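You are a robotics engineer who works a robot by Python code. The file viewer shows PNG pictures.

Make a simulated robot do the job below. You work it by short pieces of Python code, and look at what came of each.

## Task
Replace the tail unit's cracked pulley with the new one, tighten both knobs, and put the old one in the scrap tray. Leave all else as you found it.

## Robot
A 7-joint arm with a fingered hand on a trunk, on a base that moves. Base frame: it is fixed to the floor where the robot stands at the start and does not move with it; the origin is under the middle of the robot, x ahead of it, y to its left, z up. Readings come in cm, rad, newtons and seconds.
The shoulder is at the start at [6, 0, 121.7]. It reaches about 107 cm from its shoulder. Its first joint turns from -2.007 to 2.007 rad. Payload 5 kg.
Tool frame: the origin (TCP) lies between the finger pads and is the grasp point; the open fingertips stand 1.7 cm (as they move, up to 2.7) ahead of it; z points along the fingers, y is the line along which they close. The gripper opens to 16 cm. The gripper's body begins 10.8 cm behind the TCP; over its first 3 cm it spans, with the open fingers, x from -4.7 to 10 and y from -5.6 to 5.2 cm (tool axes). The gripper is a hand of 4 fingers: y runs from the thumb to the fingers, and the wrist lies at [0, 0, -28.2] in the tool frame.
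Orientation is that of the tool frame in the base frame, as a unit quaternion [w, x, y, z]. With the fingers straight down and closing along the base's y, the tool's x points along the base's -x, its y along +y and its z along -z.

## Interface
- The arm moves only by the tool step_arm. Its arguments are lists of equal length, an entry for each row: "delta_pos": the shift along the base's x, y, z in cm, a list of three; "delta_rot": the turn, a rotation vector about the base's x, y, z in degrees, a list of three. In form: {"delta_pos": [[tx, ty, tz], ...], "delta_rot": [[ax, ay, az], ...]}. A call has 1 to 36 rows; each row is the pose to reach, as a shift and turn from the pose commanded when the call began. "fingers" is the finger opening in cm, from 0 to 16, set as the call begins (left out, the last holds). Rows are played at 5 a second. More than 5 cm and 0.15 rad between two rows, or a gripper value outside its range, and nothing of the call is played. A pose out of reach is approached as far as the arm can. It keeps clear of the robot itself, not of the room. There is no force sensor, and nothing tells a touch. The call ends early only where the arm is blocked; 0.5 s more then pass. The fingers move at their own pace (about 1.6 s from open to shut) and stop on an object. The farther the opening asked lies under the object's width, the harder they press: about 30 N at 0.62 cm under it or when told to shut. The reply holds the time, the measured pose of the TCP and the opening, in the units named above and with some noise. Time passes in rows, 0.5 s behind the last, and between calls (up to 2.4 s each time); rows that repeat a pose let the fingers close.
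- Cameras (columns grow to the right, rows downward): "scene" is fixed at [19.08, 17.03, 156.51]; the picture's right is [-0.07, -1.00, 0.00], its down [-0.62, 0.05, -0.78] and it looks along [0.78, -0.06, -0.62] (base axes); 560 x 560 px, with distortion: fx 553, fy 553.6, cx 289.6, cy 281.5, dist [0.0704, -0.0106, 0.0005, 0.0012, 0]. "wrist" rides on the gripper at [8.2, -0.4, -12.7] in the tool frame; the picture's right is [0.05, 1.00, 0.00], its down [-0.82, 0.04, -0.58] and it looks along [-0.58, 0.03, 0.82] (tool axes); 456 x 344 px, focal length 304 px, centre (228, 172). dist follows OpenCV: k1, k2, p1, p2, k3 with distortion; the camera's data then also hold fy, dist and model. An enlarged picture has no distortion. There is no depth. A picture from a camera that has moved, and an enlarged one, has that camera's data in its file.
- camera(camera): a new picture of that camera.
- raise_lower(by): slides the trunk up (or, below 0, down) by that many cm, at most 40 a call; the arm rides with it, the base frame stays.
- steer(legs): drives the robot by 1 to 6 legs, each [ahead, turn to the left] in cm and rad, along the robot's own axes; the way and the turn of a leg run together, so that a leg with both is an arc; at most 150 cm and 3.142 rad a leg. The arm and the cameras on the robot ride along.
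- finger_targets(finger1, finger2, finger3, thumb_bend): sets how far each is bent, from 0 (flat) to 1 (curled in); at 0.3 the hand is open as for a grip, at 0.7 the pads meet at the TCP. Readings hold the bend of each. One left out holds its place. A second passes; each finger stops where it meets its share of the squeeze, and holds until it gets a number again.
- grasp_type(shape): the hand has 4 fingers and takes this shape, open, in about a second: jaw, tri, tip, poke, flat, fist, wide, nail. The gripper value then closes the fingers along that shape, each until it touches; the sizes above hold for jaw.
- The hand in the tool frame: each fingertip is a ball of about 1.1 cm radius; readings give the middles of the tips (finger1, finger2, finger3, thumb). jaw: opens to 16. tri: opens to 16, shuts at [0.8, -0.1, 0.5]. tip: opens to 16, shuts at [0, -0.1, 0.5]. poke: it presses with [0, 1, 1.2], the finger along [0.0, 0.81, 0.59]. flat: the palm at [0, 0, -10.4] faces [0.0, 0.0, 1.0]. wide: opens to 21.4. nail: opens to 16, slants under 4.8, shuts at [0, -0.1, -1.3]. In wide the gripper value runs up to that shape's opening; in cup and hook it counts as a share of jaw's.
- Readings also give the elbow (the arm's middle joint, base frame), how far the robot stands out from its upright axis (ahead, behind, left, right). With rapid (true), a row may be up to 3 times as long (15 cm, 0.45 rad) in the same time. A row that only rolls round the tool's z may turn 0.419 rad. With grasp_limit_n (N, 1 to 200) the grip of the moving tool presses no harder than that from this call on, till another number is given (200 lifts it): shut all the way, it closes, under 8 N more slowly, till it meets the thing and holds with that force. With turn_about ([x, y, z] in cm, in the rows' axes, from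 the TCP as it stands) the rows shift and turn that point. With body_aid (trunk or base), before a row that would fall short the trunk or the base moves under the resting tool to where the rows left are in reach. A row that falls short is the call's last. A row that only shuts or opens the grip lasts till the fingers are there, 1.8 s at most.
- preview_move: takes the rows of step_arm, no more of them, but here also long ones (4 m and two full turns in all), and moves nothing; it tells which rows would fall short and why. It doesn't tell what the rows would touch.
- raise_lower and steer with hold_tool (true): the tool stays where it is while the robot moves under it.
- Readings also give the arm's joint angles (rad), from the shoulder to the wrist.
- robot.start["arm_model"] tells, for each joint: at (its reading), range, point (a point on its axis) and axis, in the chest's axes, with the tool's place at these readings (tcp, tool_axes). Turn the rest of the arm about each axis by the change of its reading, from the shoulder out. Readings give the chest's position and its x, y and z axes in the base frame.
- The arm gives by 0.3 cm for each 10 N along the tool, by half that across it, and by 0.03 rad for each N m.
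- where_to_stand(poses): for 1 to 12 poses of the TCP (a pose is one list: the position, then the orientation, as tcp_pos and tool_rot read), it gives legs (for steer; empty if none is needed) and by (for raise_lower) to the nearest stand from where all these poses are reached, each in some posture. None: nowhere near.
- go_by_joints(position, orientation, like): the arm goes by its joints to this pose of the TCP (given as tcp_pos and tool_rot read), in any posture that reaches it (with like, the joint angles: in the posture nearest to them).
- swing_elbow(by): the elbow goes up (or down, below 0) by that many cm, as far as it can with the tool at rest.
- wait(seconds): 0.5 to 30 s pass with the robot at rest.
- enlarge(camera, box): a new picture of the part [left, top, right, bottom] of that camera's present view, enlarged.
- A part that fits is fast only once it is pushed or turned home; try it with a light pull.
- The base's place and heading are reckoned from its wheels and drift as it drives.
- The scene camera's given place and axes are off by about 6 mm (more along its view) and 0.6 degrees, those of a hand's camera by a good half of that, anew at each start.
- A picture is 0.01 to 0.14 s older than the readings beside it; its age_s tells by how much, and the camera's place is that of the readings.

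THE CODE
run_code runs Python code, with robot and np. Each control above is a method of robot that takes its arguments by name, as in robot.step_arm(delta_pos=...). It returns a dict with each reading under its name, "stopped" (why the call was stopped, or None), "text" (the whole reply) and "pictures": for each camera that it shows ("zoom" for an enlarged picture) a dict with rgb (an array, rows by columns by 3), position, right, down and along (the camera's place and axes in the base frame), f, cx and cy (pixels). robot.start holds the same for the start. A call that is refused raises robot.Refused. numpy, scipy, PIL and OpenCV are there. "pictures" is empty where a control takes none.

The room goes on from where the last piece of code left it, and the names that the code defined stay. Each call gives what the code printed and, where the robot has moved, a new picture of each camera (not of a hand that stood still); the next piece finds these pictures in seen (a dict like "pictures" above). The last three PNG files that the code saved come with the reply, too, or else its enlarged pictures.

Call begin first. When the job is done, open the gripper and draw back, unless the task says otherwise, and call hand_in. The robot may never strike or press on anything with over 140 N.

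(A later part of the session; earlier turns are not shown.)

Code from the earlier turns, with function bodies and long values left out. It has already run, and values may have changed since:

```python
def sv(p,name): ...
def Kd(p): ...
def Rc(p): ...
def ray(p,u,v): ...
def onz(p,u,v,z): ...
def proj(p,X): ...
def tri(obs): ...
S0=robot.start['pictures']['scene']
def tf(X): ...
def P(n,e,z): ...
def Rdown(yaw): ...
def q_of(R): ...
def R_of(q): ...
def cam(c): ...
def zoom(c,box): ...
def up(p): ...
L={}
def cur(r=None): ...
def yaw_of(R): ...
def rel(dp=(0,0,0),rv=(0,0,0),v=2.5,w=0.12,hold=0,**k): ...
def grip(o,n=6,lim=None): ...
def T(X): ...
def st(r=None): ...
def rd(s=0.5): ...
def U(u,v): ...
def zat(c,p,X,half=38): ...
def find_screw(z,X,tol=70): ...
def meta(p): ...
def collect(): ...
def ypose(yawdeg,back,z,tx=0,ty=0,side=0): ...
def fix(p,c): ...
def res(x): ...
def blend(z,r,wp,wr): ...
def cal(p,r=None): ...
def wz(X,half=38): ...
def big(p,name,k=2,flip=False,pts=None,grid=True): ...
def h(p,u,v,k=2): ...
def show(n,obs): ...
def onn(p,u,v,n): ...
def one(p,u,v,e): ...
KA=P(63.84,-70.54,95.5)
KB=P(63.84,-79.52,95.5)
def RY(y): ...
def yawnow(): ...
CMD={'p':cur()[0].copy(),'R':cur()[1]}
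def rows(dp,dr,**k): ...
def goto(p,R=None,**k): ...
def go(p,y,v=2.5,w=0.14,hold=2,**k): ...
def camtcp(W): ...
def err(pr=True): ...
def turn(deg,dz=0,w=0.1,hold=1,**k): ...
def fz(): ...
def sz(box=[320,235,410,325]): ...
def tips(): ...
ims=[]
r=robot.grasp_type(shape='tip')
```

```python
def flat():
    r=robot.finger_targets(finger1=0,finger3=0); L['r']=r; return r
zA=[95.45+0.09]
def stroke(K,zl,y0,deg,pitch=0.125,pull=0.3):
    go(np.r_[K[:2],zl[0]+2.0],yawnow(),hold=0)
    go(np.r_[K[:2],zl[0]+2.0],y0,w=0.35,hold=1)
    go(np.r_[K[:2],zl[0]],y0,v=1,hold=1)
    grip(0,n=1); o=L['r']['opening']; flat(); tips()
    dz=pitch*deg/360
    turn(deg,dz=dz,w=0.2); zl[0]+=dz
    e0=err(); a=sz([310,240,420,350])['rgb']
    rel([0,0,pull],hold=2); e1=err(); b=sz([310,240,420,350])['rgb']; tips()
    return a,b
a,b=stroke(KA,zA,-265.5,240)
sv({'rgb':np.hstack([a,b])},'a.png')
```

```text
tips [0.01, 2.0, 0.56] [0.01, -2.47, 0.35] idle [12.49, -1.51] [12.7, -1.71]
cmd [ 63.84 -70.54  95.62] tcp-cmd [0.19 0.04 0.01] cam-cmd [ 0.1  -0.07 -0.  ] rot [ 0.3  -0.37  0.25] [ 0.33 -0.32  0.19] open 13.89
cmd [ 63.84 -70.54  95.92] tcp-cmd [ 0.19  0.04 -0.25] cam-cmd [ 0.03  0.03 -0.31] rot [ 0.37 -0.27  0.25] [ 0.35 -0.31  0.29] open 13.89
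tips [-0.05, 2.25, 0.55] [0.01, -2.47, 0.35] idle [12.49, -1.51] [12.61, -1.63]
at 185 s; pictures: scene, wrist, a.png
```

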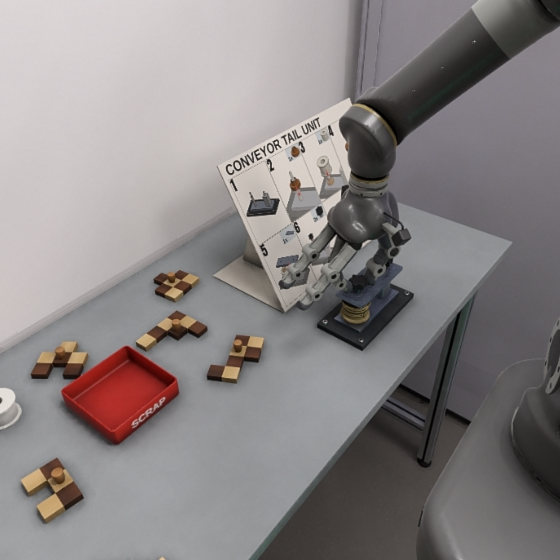

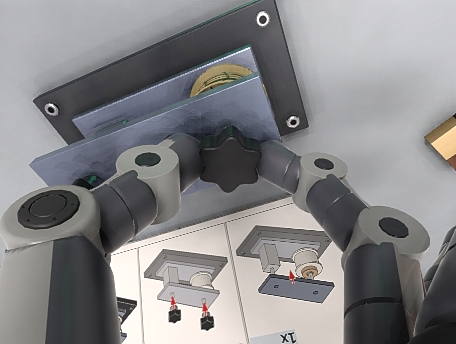

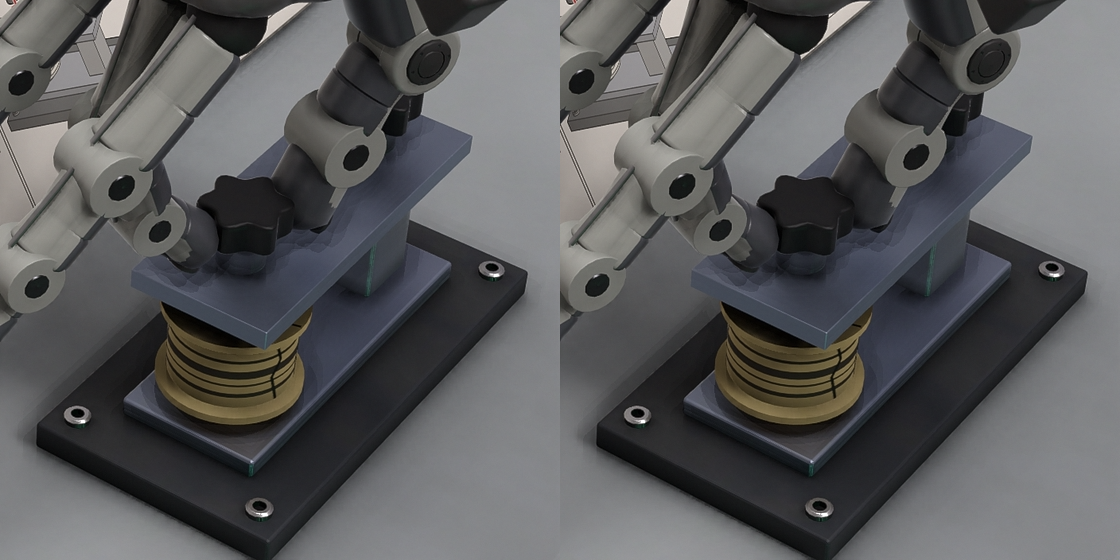

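```python
rel([0,0,-0.3],hold=1)
r=grip(5.0,n=5); print(r['shape']); tips()
ims=[]
def loop(K,zl,y0,n):
    for i in range(n):
        a,b=stroke(K,zl,y0,240); ims.append(b[120:330,140:360])
        e=err(False); dz=(e[2]+e[5])/2
        if dz>-0.13: print('FREE?',i); return True
        rel([0,0,-0.3],hold=1); grip(5.0,n=5)
    return False
if r['shape']=='tip' and r['fingertips'][0][1]>11:
    fr=loop(KA,zA,-265.5,3)
    sv({'rgb':np.hstack(ims)},'a.png')
```

```text
tip
tips [0.04, 3.53, 0.71] [-0.01, -3.81, 0.41] idle [12.4, -1.44] [12.5, -1.52]
tips [0.0, 2.12, 0.49] [0.0, -2.56, 0.31] idle [12.51, -1.54] [12.4, -1.39]
cmd [ 63.84 -70.54  95.71] tcp-cmd [ 0.09 -0.01 -0.02] cam-cmd [-0.05 -0.05  0.  ] rot [ 0.23 -0.46  0.13] [ 0.28 -0.44  0.16] open 13.94
cmd [ 63.84 -70.54  96.01] tcp-cmd [ 0.08  0.   -0.28] cam-cmd [-0.05  0.04 -0.25] rot [ 0.39 -0.44  0.02] [ 0.37 -0.33  0.12] open 13.95
tips [-0.02, 2.19, 0.63] [0.07, -2.49, 0.36] idle [12.67, -1.6] [12.67, -1.64]
tips [0.01, 2.21, 0.51] [-0.02, -2.53, 0.26] idle [12.55, -1.55] [12.45, -1.47]
cmd [ 63.84 -70.54  95.79] tcp-cmd [0.16 0.05 0.01] cam-cmd [-0.01 -0.02  0.01] rot [ 0.11 -0.23  0.13] [ 0.3  -0.25 -0.  ] open 14.04
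cmd [ 63.84 -70.54  96.09] tcp-cmd [ 0.16  0.05 -0.26] cam-cmd [-0.02 -0.02 -0.26] rot [ 0.21 -0.3   0.13] [ 0.38 -0.24 -0.03] open 14.05
tips [0.01, 2.21, 0.51] [-0.02, -2.53, 0.26] idle [12.66, -1.69] [12.45, -1.47]
tips [-0.05, 2.09, 0.54] [0.03, -2.63, 0.31] idle [12.6, -1.63] [12.53, -1.59]
cmd [ 63.84 -70.54  95.87] tcp-cmd [ 0.13  0.02 -0.02] cam-cmd [0.13 0.1  0.01] rot [ 0.11 -0.23  0.13] [ 0.15 -0.25  0.26] open 14.03
cmd [ 63.84 -70.54  96.17] tcp-cmd [ 0.12  0.01 -0.28] cam-cmd [ 0.04  0.03 -0.41] rot [ 0.28 -0.21  0.13] [ 0.35 -0.11  0.15] open 14.05
tips [-0.05, 2.19, 0.65] [-0.03, -2.62, 0.36] idle [12.6, -1.63] [12.61, -1.69]
at 237 s; pictures: scene, wrist, a.png
```

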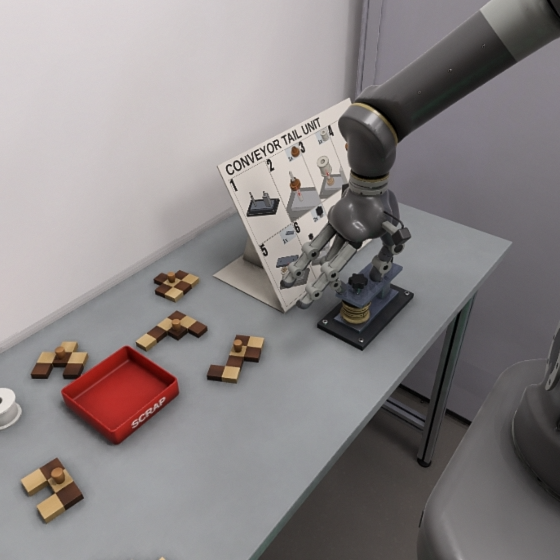

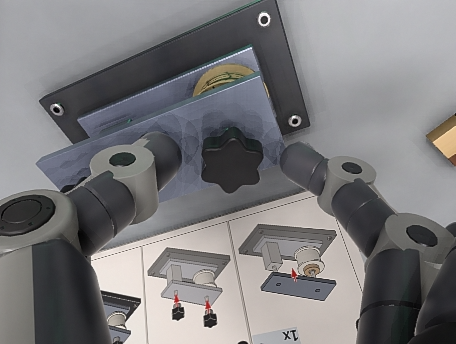

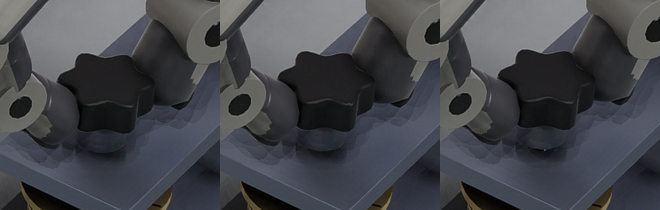

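```python
ims=[]
fr=loop(KA,zA,-265.5,4)
sv({'rgb':np.hstack(ims)},'a.png'); print(fr,zA)
```

```text
tips [0.0, 2.13, 0.73] [-0.06, -2.46, 0.26] idle [12.55, -1.68] [12.55, -1.6]
cmd [ 63.84 -70.54  95.96] tcp-cmd [ 0.11 -0.09 -0.04] cam-cmd [ 0.15  0.02 -0.08] rot [ 0.34 -0.11  0.02] [ 0.22 -0.16  0.11] open 14.03
cmd [ 63.84 -70.54  96.26] tcp-cmd [ 0.11 -0.09 -0.32] cam-cmd [ 0.14  0.02 -0.35] rot [ 0.41 -0.02  0.13] [ 0.27 -0.1   0.11] open 14.03
tips [0.06, 2.24, 0.56] [-0.06, -2.46, 0.26] idle [12.55, -1.68] [12.55, -1.6]
tips [0.01, 2.1, 0.57] [-0.01, -2.47, 0.29] idle [12.64, -1.6] [12.22, -1.19]
cmd [ 63.84 -70.54  96.04] tcp-cmd [ 0.1  -0.02 -0.09] cam-cmd [-0.04  0.08  0.01] rot [ 0.28 -0.21  0.25] [ 0.4  -0.24  0.2 ] open 14.09
cmd [ 63.84 -70.54  96.34] tcp-cmd [-0.11 -0.02  0.  ] cam-cmd [-0.01  0.04 -0.07] rot [ 0.28 -0.21  0.13] [ 0.3  -0.18 -0.02] open 14.1
tips [-0.05, 2.06, 0.67] [-0.01, -2.47, 0.29] idle [12.72, -1.7] [12.22, -1.19]
FREE? 1
True [96.03999999999998]
at 266 s; pictures: scene, wrist, a.png
```

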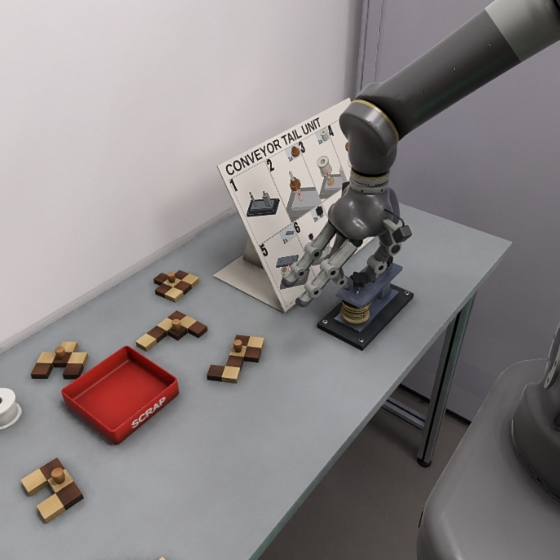

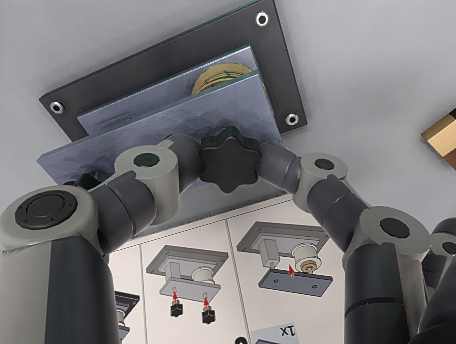

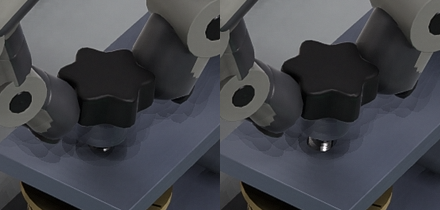

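```python
REF={}
REF['KA_hand']=fz()
rel([0,0,1],v=0.5,hold=1); err(); a=sz([330,250,390,310])
rel([0,0,3],v=1,hold=2); err(); b=sz([330,250,390,310])
sv({'rgb':np.hstack([a['rgb'],b['rgb']])},'a.png')
rd(); z=wz(P(63.84,-70.54,93.2),45); big(z,'b.png',pts=[P(63.84,-70.54,93.13),P(63.84,-70.54,93.8)])
```

```text
cmd [ 63.84 -70.54  97.34] tcp-cmd [-0.15  0.01  0.  ] cam-cmd [-0.09 -0.07 -0.13] rot [ 0.27 -0.21 -0.11] [ 0.26 -0.14 -0.28] open 14.1
cmd [ 63.84 -70.54 100.34] tcp-cmd [-0.06  0.01 -0.01] cam-cmd [-0.02 -0.1   0.02] rot [ 0.27 -0.21 -0.11] [ 0.3  -0.1  -0.29] open 14.1
at 268 s; pictures: scene, wrist, a.png, b.png
```

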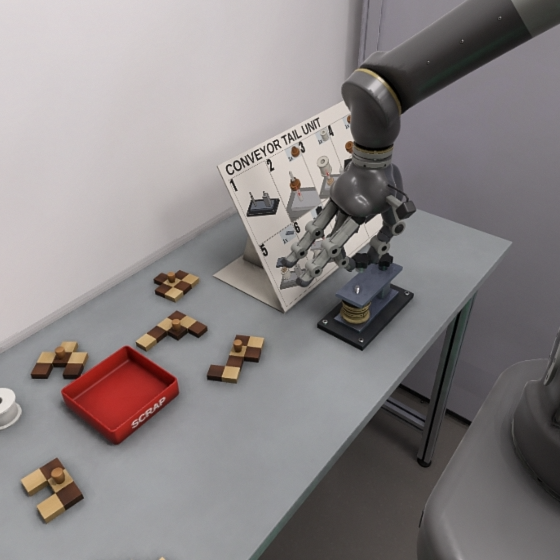

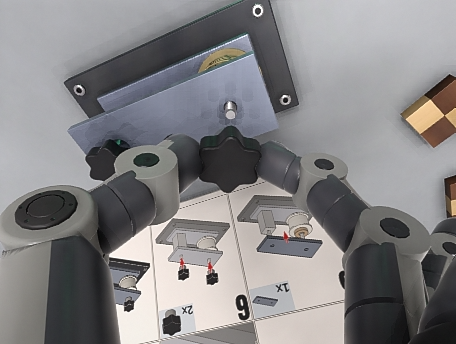

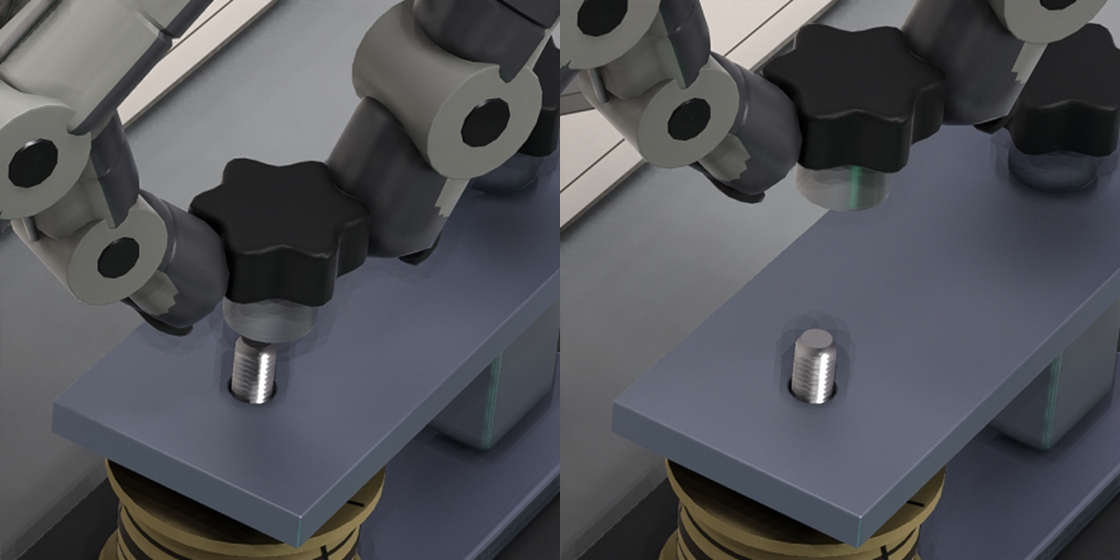

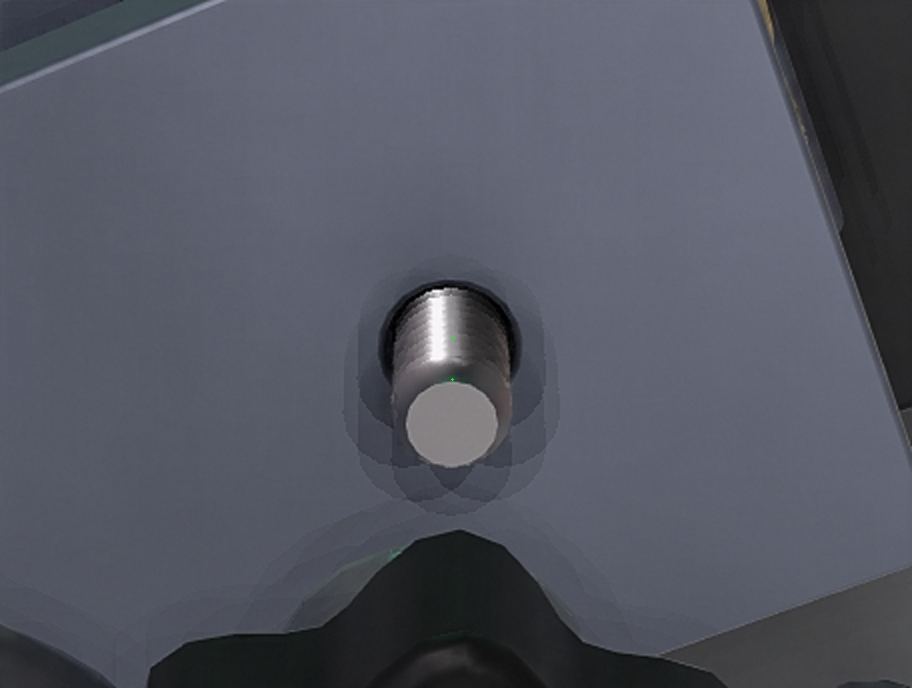

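```python
go(P(60,-66,103),-145.5,w=0.25,hold=0)
go(P(58,-56,100),-265.5,w=0.25)
go(P(58,-56,88.6),-265.5,v=2); err(); st()
for zz in (88.1,87.9,87.7,87.5,87.3):
    go(P(58,-56,zz),-265.5,v=0.3,hold=1); e=err()
    if (e[2]+e[5])/2>0.14: break
sv(sz([255,330,345,420]),'a.png')
```

```text
Traceback (most recent call last):
  File "code23", line 18, in go
    return goto(p,RY(y),v=v,w=w,hold=hold,**k)
  File "code23", line 11, in goto
    return rel(np.array(p,float)-CMD['p'],rv,**k)
  File "code11", line 20, in rel
    r=rows([dp*t for t in s],[np.degrees(rv*t) for t in s],**k)
  File "code23", line 5, in rows
    r=robot.step_arm(delta_pos=[list(map(float,p)) for p in dp],delta_rot=[list(map(float,a)) for a in dr],**k); L['r']=r
Refused: row 1 steps farther than a row can; nothing moved
at 268 s; pictures: scene, wrist
```

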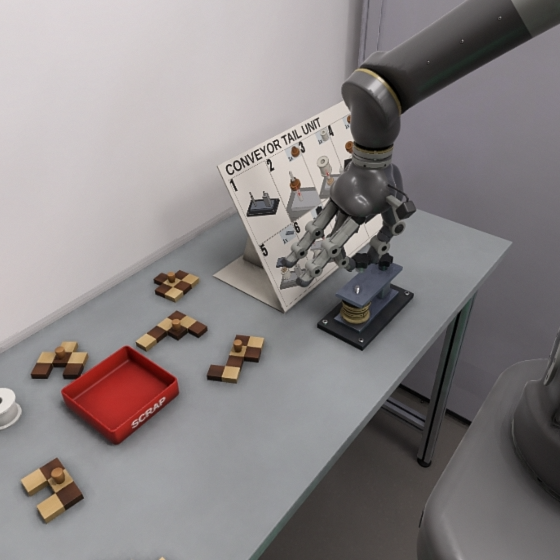

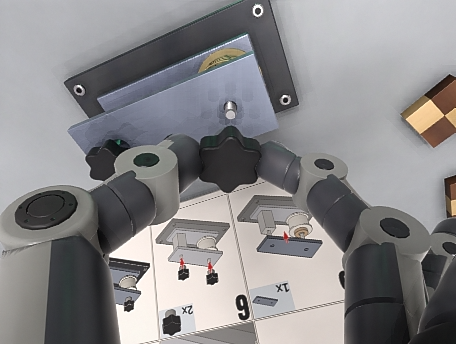

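```python
go(P(60,-66,103),-145.5,hold=0)
go(P(58,-56,100),-265.5)
go(P(58,-56,88.6),-265.5,v=2); err(); st()
for zz in (88.1,87.9,87.7,87.5,87.3):
    go(P(58,-56,zz),-265.5,v=0.3,hold=1); e=err()
    if (e[2]+e[5])/2>0.14: break
sv(sz([255,330,345,420]),'a.png')
```

```text
cmd [ 58.  -56.   88.6] tcp-cmd [-0.01  0.02  0.  ] cam-cmd [-0.07  0.03  0.11] rot [-0.07  0.47  0.09] [-0.07  0.34  0.05] open 14.1
t 277.0 nez [ 57.99 -55.98  88.6 ] yaw-TH 94.6 zax [-0.008 -0.001 -1.   ] open 14.1 q [0.445, 0.508, 0.108, 2.361, -0.281, 0.332, 2.84] elb [ 43.7 -53.2 153.4]
cmd [ 58.  -56.   88.1] tcp-cmd [-0.04 -0.01 -0.04] cam-cmd [0.03 0.1  0.04] rot [-0.07  0.47  0.09] [0.   0.42 0.05] open 14.1
cmd [ 58.  -56.   87.9] tcp-cmd [-0.19  0.05  0.04] cam-cmd [0.02 0.08 0.  ] rot [-0.07  0.47  0.09] [-0.03  0.49  0.09] open 14.1
cmd [ 58.  -56.   87.7] tcp-cmd [-0.16 -0.11 -0.06] cam-cmd [-0.03 -0.09  0.02] rot [-0.07  0.47  0.09] [0.   0.52 0.11] open 14.1
cmd [ 58.  -56.   87.5] tcp-cmd [-0.03 -0.05  0.01] cam-cmd [ 0.07 -0.04 -0.07] rot [-0.07  0.47  0.09] [ 0.    0.42 -0.  ] open 14.1
cmd [ 58.  -56.   87.3] tcp-cmd [ 0.09 -0.1   0.03] cam-cmd [-0.06 -0.    0.01] rot [-0.07  0.47  0.09] [-0.02  0.43  0.15] open 14.1
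at 280 s; pictures: scene, wrist, a.png
```

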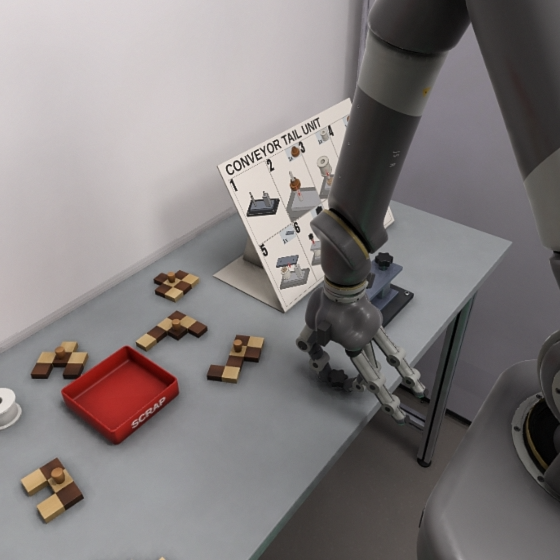

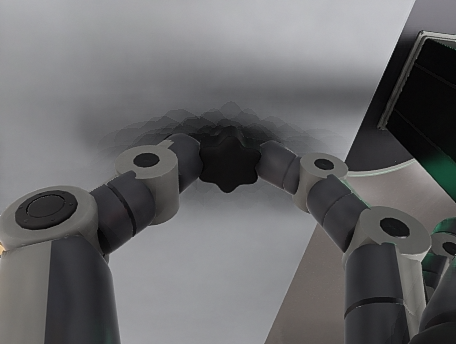

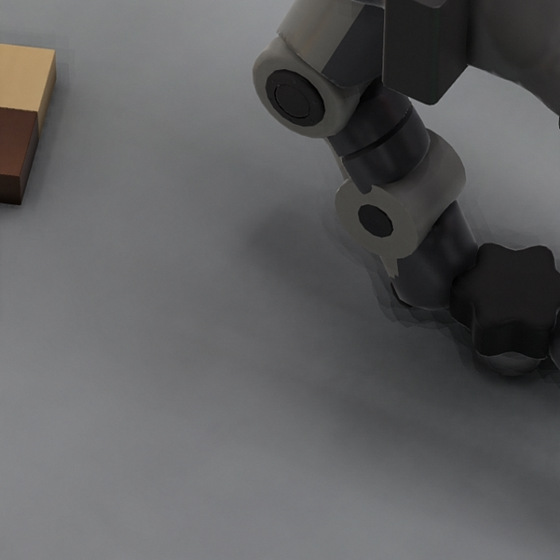

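```python
for zz in (87.15,87.0,86.85,86.7):
    go(P(58,-56,zz),-265.5,v=0.3,hold=1); e=err()
    if (e[2]+e[5])/2>0.14: break
sv(sz([295,335,385,425]),'a.png')
```

```text
cmd [ 58.   -56.    87.15] tcp-cmd [ 0.1  -0.09  0.15] cam-cmd [-0.05  0.    0.14] rot [-0.07  0.47  0.09] [-0.03  0.41  0.14] open 14.1
at 281 s; pictures: scene, wrist, a.png
```

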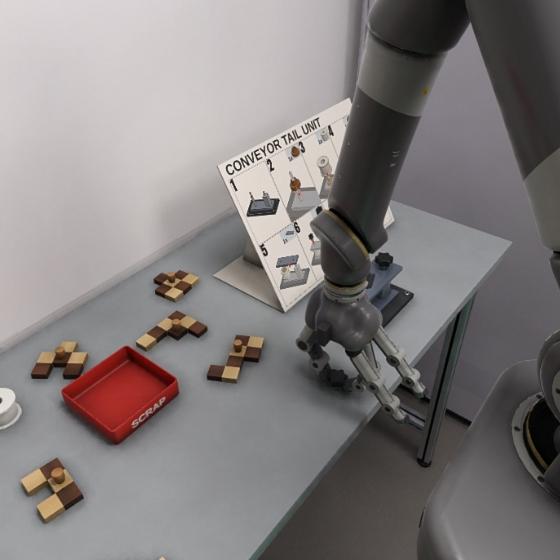

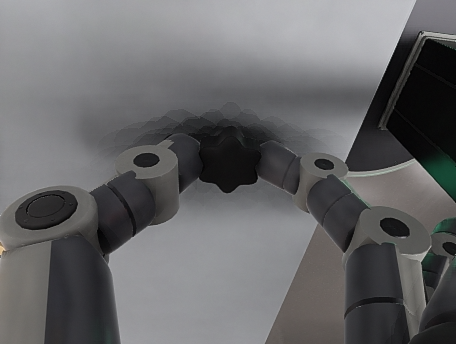

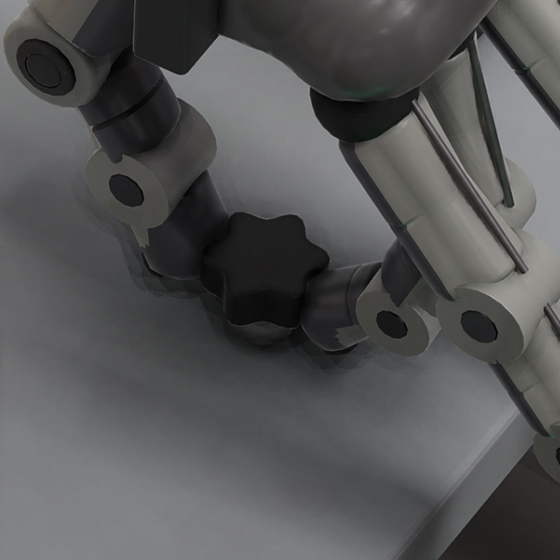

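```python
ZT=85.0
go(P(58,-56,87.25),-265.5,v=0.3,hold=1); REF['KA_table']=fz()
grip(5.0,n=5); a=fz()
go(P(58,-56,92),-265.5,v=1.5,hold=0); go(P(58,-56,101),-265.5)
b=sz([295,335,385,425])
go(KB+[0,0,5.5],-263.7); go(KB+[0,0,2],-263.7); rd(); err(); st()
z=wz(KB,70); big(z,'a.png',pts=[KB,CMD['p']+[0,0,-0.5]]); sv(b,'b.png'); sv({'rgb':np.hstack([REF['KA_hand']['rgb'],REF['KA_table']['rgb'],a['rgb']])},'c.png')
```

```text
cmd [ 63.84 -79.52  97.5 ] tcp-cmd [ 0.07 -0.04 -0.05] cam-cmd [-0.06  0.06  0.01] rot [-0.14  0.31 -0.04] [-0.26  0.28 -0.05] open 5.05
t 290.1 nez [ 63.91 -79.56  97.45] yaw-TH 96.3 zax [-0.005 -0.002 -1.   ] open 5.05 q [0.649, 0.574, -0.105, 1.831, -0.148, 0.864, 2.033] elb [ 42.7 -59.2 151.8]
at 290 s; pictures: scene, wrist, a.png, b.png, c.png
```

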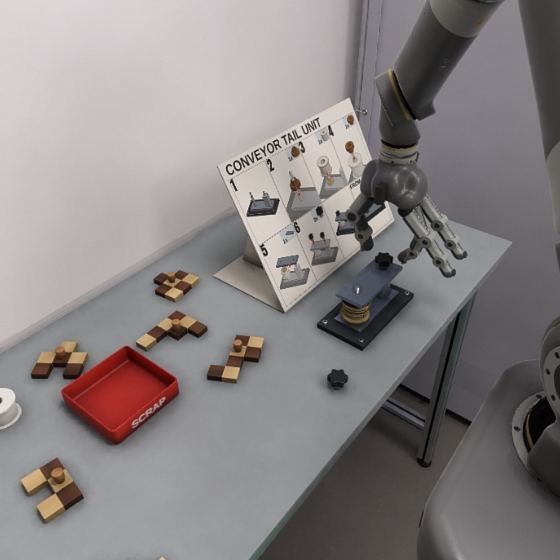

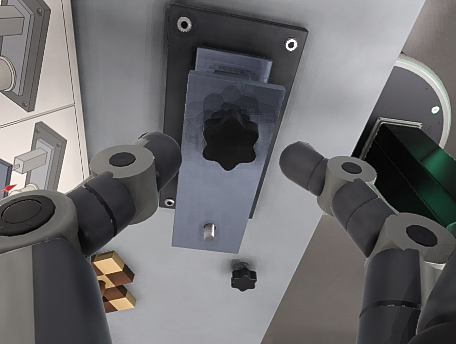

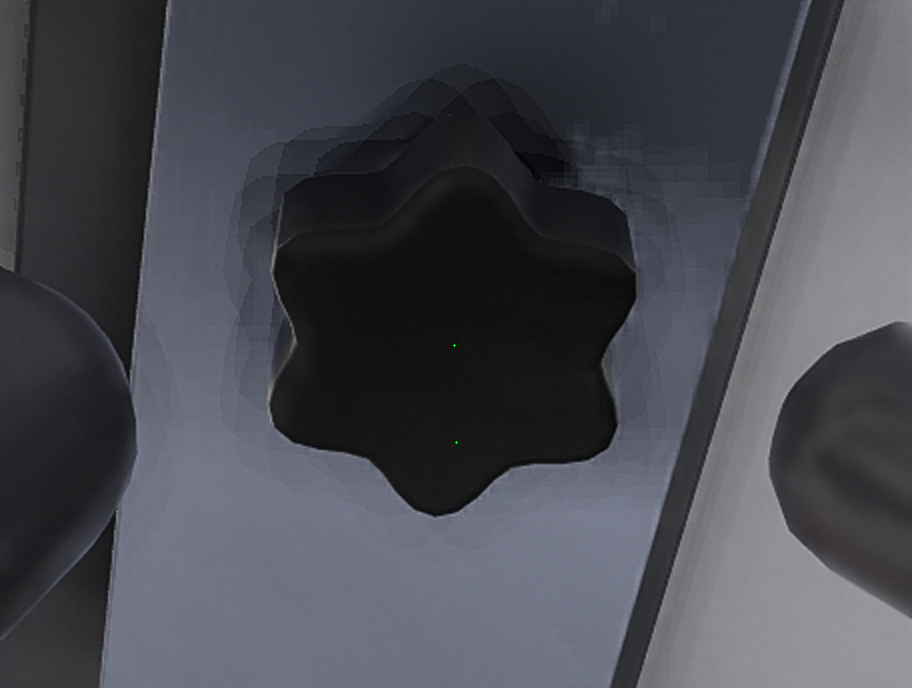

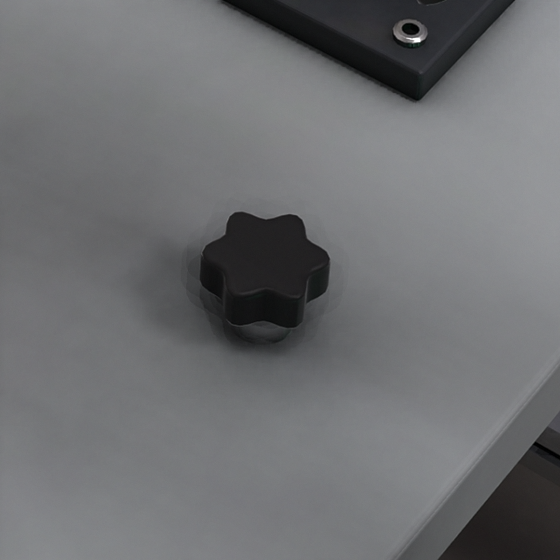

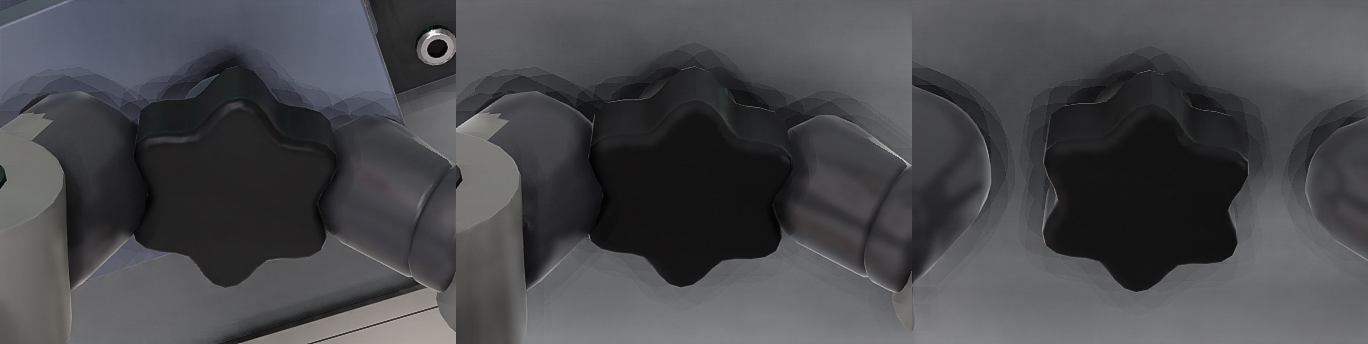

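```python
ims=[]; zB=[95.45]
fr=loop(KB,zB,-263.7,3)
sv(sz([310,240,420,350]),'a.png'); print(fr,zB); st()
```

```text
tips [-0.05, 2.22, 0.6] [-0.02, -2.5, 0.28] idle [12.57, -1.57] [12.61, -1.55]
cmd [ 63.84 -79.52  95.53] tcp-cmd [ 0.01 -0.02 -0.01] cam-cmd [ 0.02  0.12 -0.13] rot [ 0.48  0.08 -0.02] [ 0.37 -0.03 -0.04] open 13.99
cmd [ 63.84 -79.52  95.83] tcp-cmd [ 0.02 -0.02 -0.27] cam-cmd [-0.04  0.02 -0.3 ] rot [ 0.57  0.01 -0.14] [ 0.53  0.12 -0.13] open 14.0
tips [-0.05, 2.22, 0.6] [-0.02, -2.5, 0.28] idle [12.57, -1.57] [12.64, -1.64]
tips [-0.04, 2.21, 0.59] [0.0, -2.39, 0.43] idle [11.68, -0.84] [12.29, -1.33]
cmd [ 63.84 -79.52  95.62] tcp-cmd [-0.08 -0.01 -0.07] cam-cmd [-0.02 -0.07  0.02] rot [ 0.19 -0.13 -0.02] [ 0.25 -0.13 -0.09] open 13.14
cmd [ 63.84 -79.52  95.92] tcp-cmd [-0.08 -0.   -0.34] cam-cmd [-0.03 -0.06 -0.25] rot [ 0.25 -0.04 -0.02] [ 0.36 -0.14 -0.14] open 13.15
tips [-0.04, 2.21, 0.59] [0.0, -2.39, 0.43] idle [11.86, -0.94] [12.29, -1.33]
tips [-0.01, 2.17, 0.63] [-0.01, -2.35, 0.35] idle [12.35, -1.27] [12.29, -1.33]
cmd [ 63.84 -79.52  95.7 ] tcp-cmd [ 0.   -0.22 -0.09] cam-cmd [-0.1  -0.01 -0.09] rot [ 0.37 -0.27  0.2 ] [ 0.29 -0.16  0.33] open 13.65
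cmd [ 63.84 -79.52  96.  ] tcp-cmd [ 0.   -0.09 -0.39] cam-cmd [-0.03 -0.03 -0.25] rot [ 0.41 -0.02 -0.02] [ 0.39 -0.07  0.03] open 13.66
tips [-0.01, 2.17, 0.63] [-0.02, -2.46, 0.29] idle [12.35, -1.27] [12.29, -1.33]
False [95.69999999999999]
t 337.6 nez [ 63.74 -79.51  95.85] yaw-TH -23.7 zax [ 0.002  0.006 -1.   ] open 4.95 q [1.36, 0.778, 0.813, 1.836, -1.002, 1.004, -1.583] elb [ 32.6 -72.3 147.4]
at 338 s; pictures: scene, wrist, a.png
```

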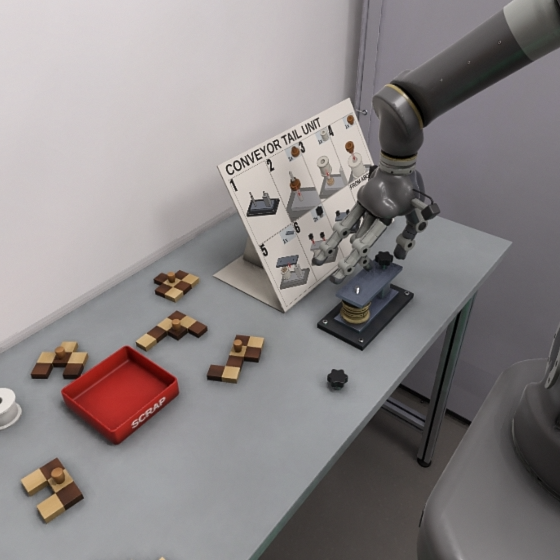

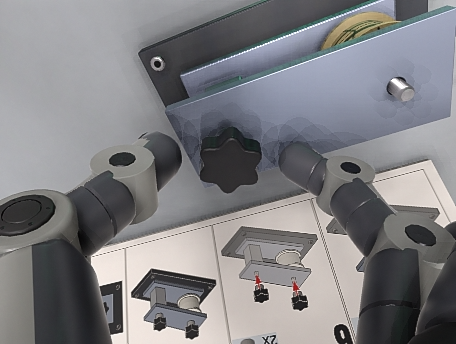

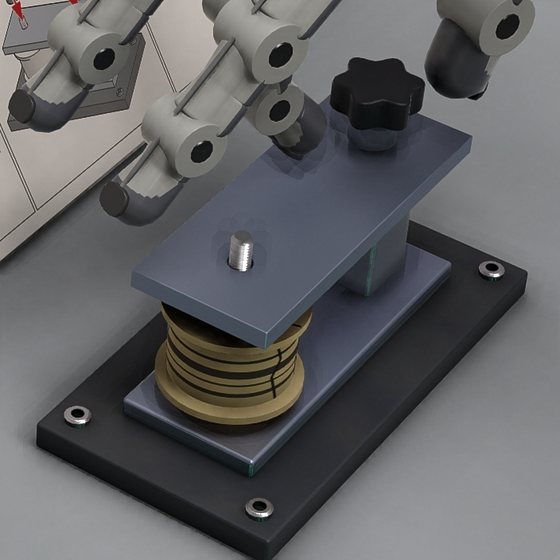

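```python
def flat():
    for i in range(3):
        r=robot.finger_targets(finger1=0,finger3=0); L['r']=r
        if min(r['fingertips'][0][1],r['fingertips'][2][1])>12.2: break
    return r
ims=[]
fr=loop(KB,zB,-263.7,5)
sv(sz([310,240,420,350]),'a.png'); print(fr,zB); st()
```

```text
tips [0.02, 2.21, 0.59] [0.03, -2.48, 0.33] idle [12.66, -1.65] [12.64, -1.57]
cmd [ 63.84 -79.52  95.78] tcp-cmd [-0.06 -0.12 -0.08] cam-cmd [-0.05  0.07 -0.05] rot [ 0.37 -0.27  0.31] [ 0.48 -0.2   0.37] open 14.24
cmd [ 63.84 -79.52  96.08] tcp-cmd [-0.08 -0.1  -0.34] cam-cmd [ 0.06  0.12 -0.28] rot [ 0.44 -0.18  0.09] [ 0.5  -0.17  0.12] open 14.24
tips [0.02, 2.21, 0.59] [0.03, -2.48, 0.33] idle [12.82, -1.76] [12.64, -1.57]
tips [0.02, 2.18, 0.59] [-0.04, -2.54, 0.32] idle [12.6, -1.61] [12.72, -1.73]
cmd [ 63.84 -79.52  95.87] tcp-cmd [ 0.05  0.01 -0.04] cam-cmd [-0.1   0.13 -0.05] rot [ 0.28 -0.2  -0.02] [ 0.39 -0.23 -0.11] open 13.96
cmd [ 63.84 -79.52  96.17] tcp-cmd [ 0.06  0.   -0.32] cam-cmd [-0.19  0.05 -0.29] rot [ 0.51 -0.08 -0.27] [ 0.37 -0.08 -0.19] open 13.96
tips [0.02, 2.18, 0.59] [-0.04, -2.54, 0.32] idle [12.6, -1.61] [12.72, -1.73]
tips [-0.02, 2.1, 0.56] [0.06, -2.47, 0.33] idle [12.43, -1.39] [12.6, -1.74]
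cmd [ 63.84 -79.52  95.95] tcp-cmd [-0.04  0.05 -0.13] cam-cmd [-0.06  0.15  0.04] rot [ 0.51 -0.08 -0.14] [ 0.54 -0.07 -0.04] open 13.92
cmd [ 63.84 -79.52  96.25] tcp-cmd [-0.04  0.05 -0.39] cam-cmd [-0.07  0.14 -0.22] rot [ 0.57  0.01 -0.14] [ 0.61 -0.03 -0.13] open 13.93
tips [-0.1, 2.16, 0.61] [0.06, -2.47, 0.33] idle [12.44, -1.46] [12.6, -1.74]
tips [0.0, 2.12, 0.59] [-0.02, -2.46, 0.23] idle [12.25, -1.21] [12.39, -1.38]
cmd [ 63.84 -79.52  96.03] tcp-cmd [ 0.03  0.1  -0.05] cam-cmd [-0.08  0.18 -0.04] rot [ 0.12 -0.23  0.31] [ 0.34 -0.09  0.33] open 13.69
cmd [ 63.84 -79.52  96.33] tcp-cmd [-0.1  -0.02  0.01] cam-cmd [0.02 0.06 0.02] rot [ 0.19 -0.13 -0.14] [ 0.33 -0.16 -0.14] open 13.7
tips [0.0, 2.12, 0.59] [-0.02, -2.46, 0.23] idle [12.27, -1.26] [12.59, -1.51]
FREE? 3
True [96.0333333333333]
t 402.2 nez [ 63.74 -79.54  96.34] yaw-TH -23.8 zax [ 0.002  0.003 -1.   ] open 13.7 q [1.419, 0.813, 0.904, 1.836, -1.089, 1.063, -1.552] elb [ 31.2 -73.2 146.6]
at 402 s; pictures: scene, wrist, a.png
```

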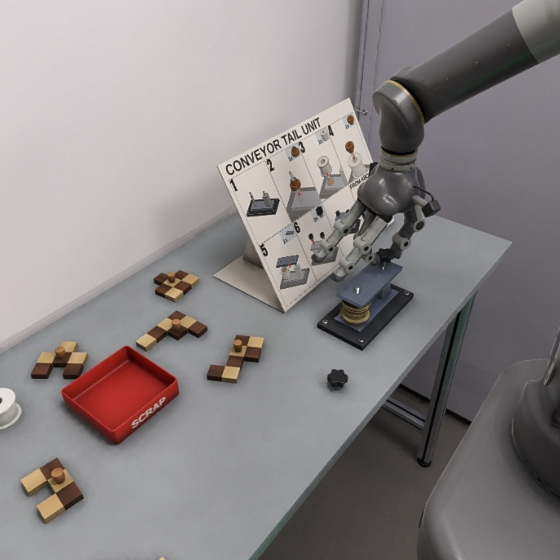

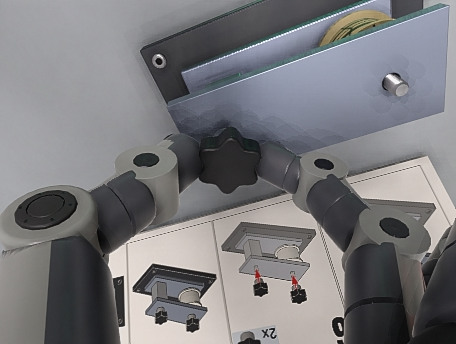

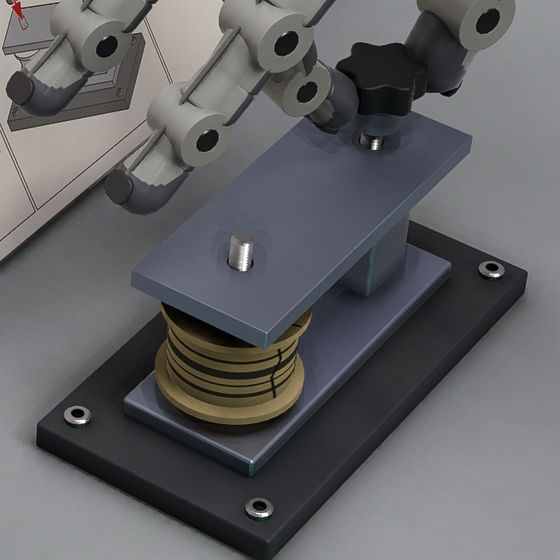

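```python
REF['KB_hand']=fz()
def down_to(n,e,y,z0,zmin,step=0.15,th=0.13):
    zz=z0
    while zz>=zmin-1e-6:
        go(P(n,e,zz),y,v=0.3,hold=1); er=err()
        if (er[2]+er[5])/2>th: return zz+(er[2]+er[5])/2
        zz-=step
    return None
rel([0,0,1],v=0.5,hold=1); rel([0,0,4],v=1,hold=1); err()
go(P(58,-88,102),-263.7)
go(P(57,-90,98),-263.7)
go(P(57,-90,88.2),-263.7,v=2); err(); st()
zt=down_to(57,-90,-263.7,87.45,86.9); print(zt)
sv(sz([370,230,460,320]),'a.png')
for nm,uv in dict(a=(264,338),b=(258,362),c=(237,383),d=(207,378),cross=(162,558),U=(84,499),trS=(117,444),trP=(179,395)).items(): print(nm,tf(onz(S0,*uv,86)))
```

```text
cmd [ 63.84 -79.52 101.33] tcp-cmd [-0.08  0.01 -0.06] cam-cmd [-0.13  0.03 -0.04] rot [ 0.19 -0.13 -0.14] [ 0.21 -0.09 -0.17] open 13.7
cmd [ 57.  -90.   88.2] tcp-cmd [0.04 0.02 0.07] cam-cmd [-0.02  0.17 -0.04] rot [0.01 0.26 0.11] [0.02 0.28 0.12] open 13.7
t 414.1 nez [ 57.04 -89.98  88.27] yaw-TH 96.4 zax [-0.004  0.    -1.   ] open 13.7 q [1.045, 0.799, 0.119, 1.719, -0.339, 0.737, 2.018] elb [ 39.6 -70.1 146. ]
cmd [ 57.   -90.    87.45] tcp-cmd [-0.06  0.09 -0.02] cam-cmd [-0.1   0.12  0.  ] rot [0.01 0.26 0.21] [-0.07  0.2   0.19] open 13.7
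cmd [ 57.  -90.   87.3] tcp-cmd [-0.04 -0.12 -0.02] cam-cmd [0.01 0.08 0.09] rot [0.01 0.26 0.21] [-0.14  0.16  0.25] open 13.7
cmd [ 57.   -90.    87.15] tcp-cmd [-0.04 -0.13  0.1 ] cam-cmd [0.02 0.07 0.21] rot [-0.14  0.31  0.21] [-0.19  0.15  0.25] open 13.7
87.30745847566305
a [ 73.4 -57.7  86. ]
b [ 70.4 -52.5  86. ]
c [ 70.1 -46.7  86. ]
d [ 74.9 -44.5  86. ]
cross [ 58.6 -20.   86. ]
U [ 73.  -18.9  86. ]
trS [ 76.4 -27.1  86. ]
trP [ 75.9 -39.1  86. ]
at 416 s; pictures: scene, wrist, a.png
```

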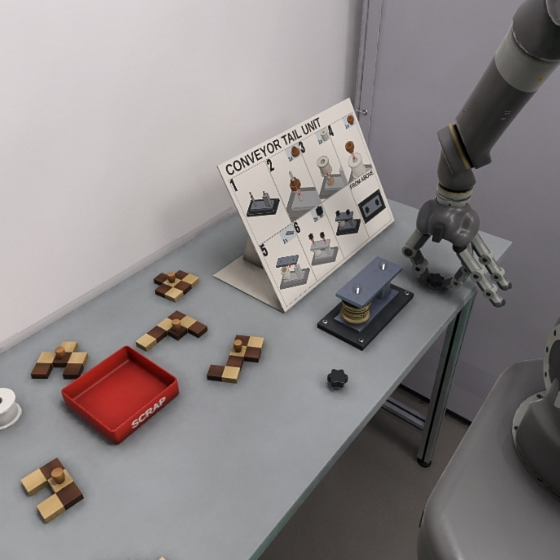

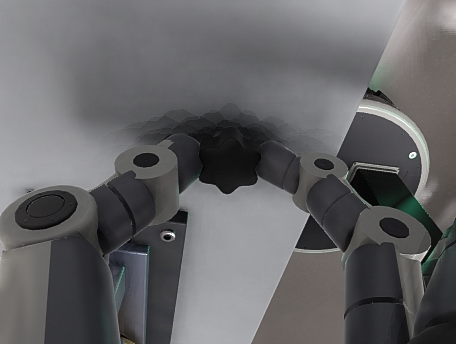

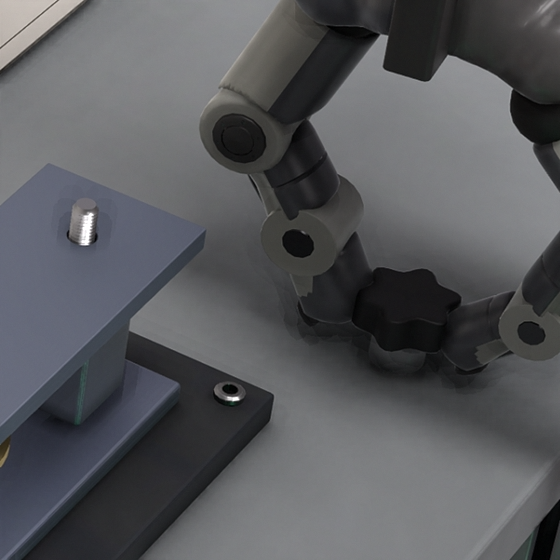

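```python
go(P(57,-90,87.25),-263.7,v=0.3,hold=1); REF['KB_table']=fz()
grip(5.0,n=5)
go(P(57,-90,92),-263.7,v=1.5,hold=0); go(P(57,-90,104),-263.7)
go(P(63.84,-79,104),-270); rd()
V1=[wz(P(63.84,-70.54,94),38),wz(P(63.84,-79.52,94),38)]
go(P(63.84,-73,104),-90); r=robot.grasp_type(shape='jaw'); L['r']=r; grip(8,n=6); tips()
go(P(63.84,-73,101),-90); rd(); err()
V2=[wz(P(63.84,-70.54,94),38),wz(P(63.84,-79.52,94),38)]
sv({'rgb':np.vstack([np.hstack([big(z,None,1,pts=[P(63.84,e,93.13),P(63.84,e,94.5)]) for z,e in zip(V,(-70.54,-79.52))]) for V in (V1,V2)])},'a.png')
```

```text
tips [0.0, 4.96, 0.6] [-0.01, -5.3, 0.42] idle [4.93, 0.54] [4.96, 0.57]
cmd [ 63.84 -73.   101.  ] tcp-cmd [-0.11  0.09  0.01] cam-cmd [-0.1   0.17  0.08] rot [ 0.04 -0.11 -0.05] [ 0.06 -0.18  0.07] open 8.0
at 435 s; pictures: scene, wrist, a.png
```

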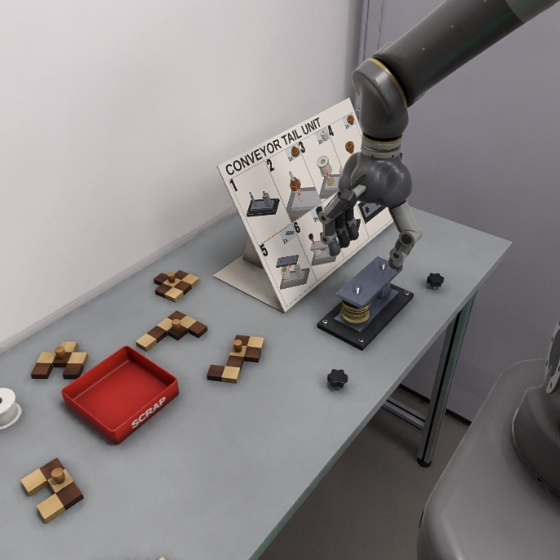

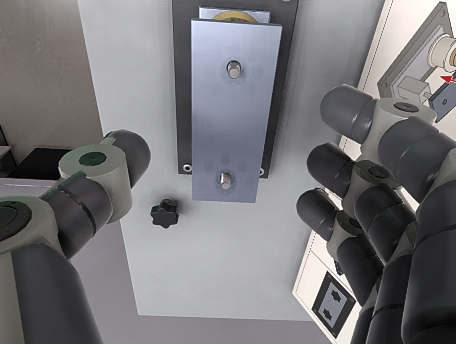

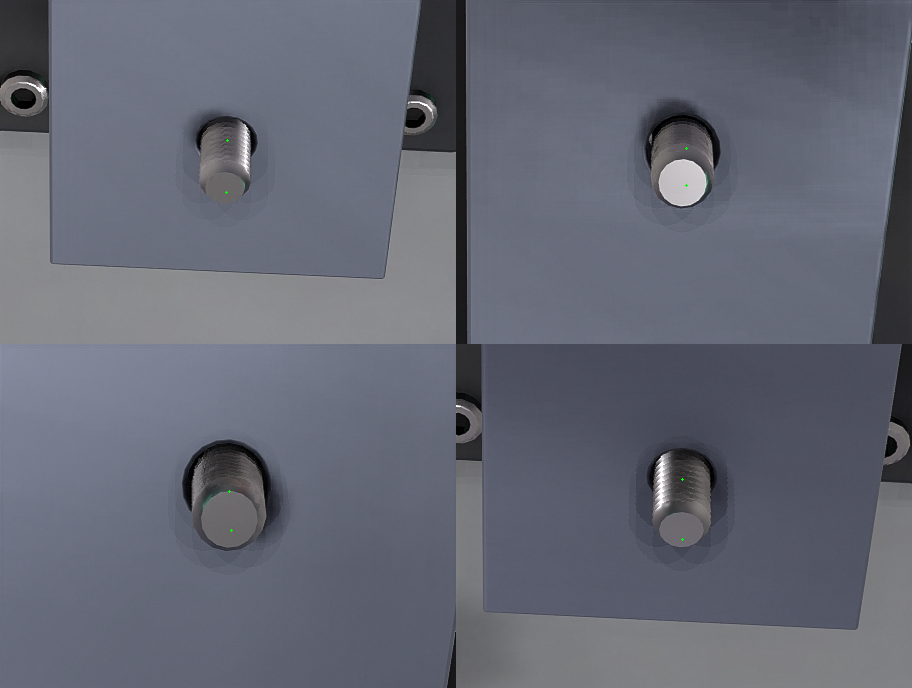

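```python
go(P(63.95,-75.03,97),-90); grip(7.0,n=4)
go(P(63.95,-75.03,94.1),-90,v=1); err()
REF['pl_seat_open']=(cam('wrist'),sz([325,240,415,330]))
r=grip(0,n=1); rd(); err(); print(L['r']['fingertips'],L['r']['bend'])
REF['pl_seat']=(cam('wrist'),sz([325,240,415,330]),zoom('wrist',[148,40,308,161]),zoom('wrist',[148,160,308,281]))
sv(REF['pl_seat'][1],'a.png'); sv({'rgb':np.hstack([REF['pl_seat'][2]['rgb'],REF['pl_seat'][3]['rgb']])},'b.png')
```

```text
cmd [ 63.95 -75.03  94.1 ] tcp-cmd [-0.07  0.07 -0.15] cam-cmd [-0.11 -0.02  0.  ] rot [ 0.04 -0.11  0.06] [ 0.06 -0.37 -0.08] open 6.93
cmd [ 63.95 -75.03  94.1 ] tcp-cmd [ 0.07 -0.06  0.39] cam-cmd [0.09 0.01 0.3 ] rot [-0.12 -0.66 -0.05] [-0.01 -0.55  0.08] open 3.86
[[2.94, 2.76, 0.51], [0.0, 2.77, 0.53], [-3.07, 2.8, 0.51], [-0.02, -2.75, 0.18]] [0.62, 0.62, 0.62, 0.61]
at 440 s; pictures: scene, wrist, a.png, b.png
```

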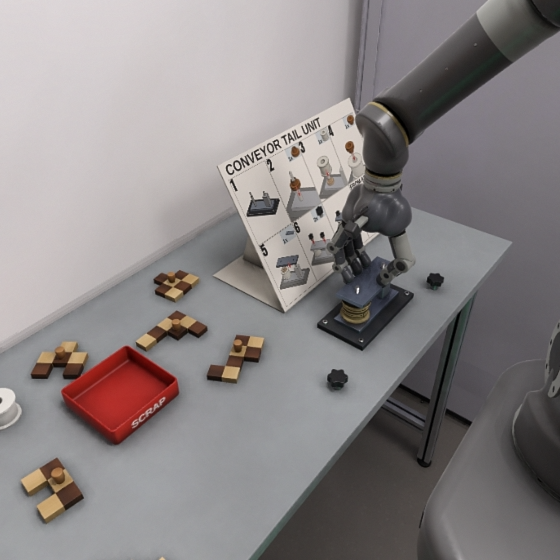

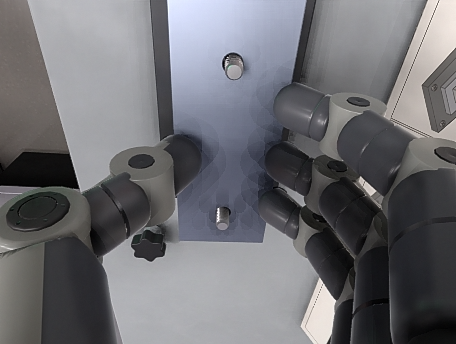

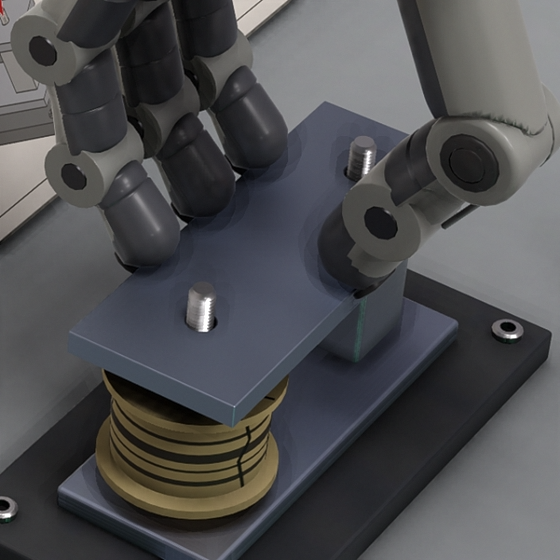

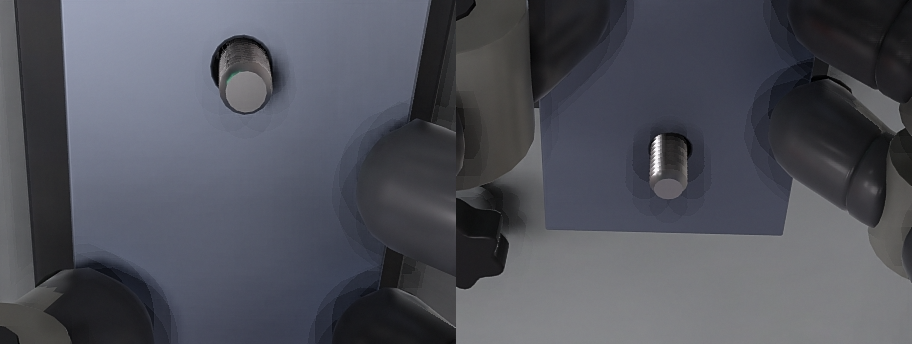

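```python
grip(7.0,n=5); err(); a=sz([325,240,415,330])
go(P(63.95,-75.03,104),-90); grip(12,n=1)
go(P(66,-45,106),-90,hold=0); go(P(84,-27,104),-90); rd(); st(); err()
T1=cal(cam('wrist')); big(T1,'a.png')
go(P(78,-31,104),0); rd(); st(); err()
T2=cal(cam('wrist')); big(T2,'b.png'); sv(a,'c.png')
```

```text
cmd [ 63.95 -75.03  94.1 ] tcp-cmd [-0.01  0.11 -0.09] cam-cmd [-0.21  0.13 -0.01] rot [-0.03 -0.26  0.06] [ 0.12 -0.21  0.02] open 7.14
t 450.8 nez [ 83.75 -27.06 103.9 ] yaw-TH -89.9 zax [ 0.004 -0.    -1.   ] open 11.86 q [0.232, 0.815, 0.771, 1.445, -0.972, 1.321, 0.293] elb [ 53.3 -48.2 146. ]
cmd [ 84. -27. 104.] tcp-cmd [-0.25 -0.06 -0.1 ] cam-cmd [-0.23  0.01 -0.19] rot [-0.03 -0.26  0.06] [ 0.18 -0.22  0.1 ] open 11.86
t 454.1 nez [ 78.02 -30.88 103.99] yaw-TH -0.2 zax [ 0.002  0.004 -1.   ] open 11.86 q [0.508, 0.784, 1.03, 1.712, -1.103, 1.279, -1.141] elb [ 50.3 -54.6 147.6]
cmd [ 78. -31. 104.] tcp-cmd [ 0.02  0.12 -0.01] cam-cmd [-0.09  0.13 -0.09] rot [ 0.21 -0.09 -0.16] [ 0.29 -0.13 -0.16] open 11.86
at 454 s; pictures: scene, wrist, a.png, b.png, c.png
```

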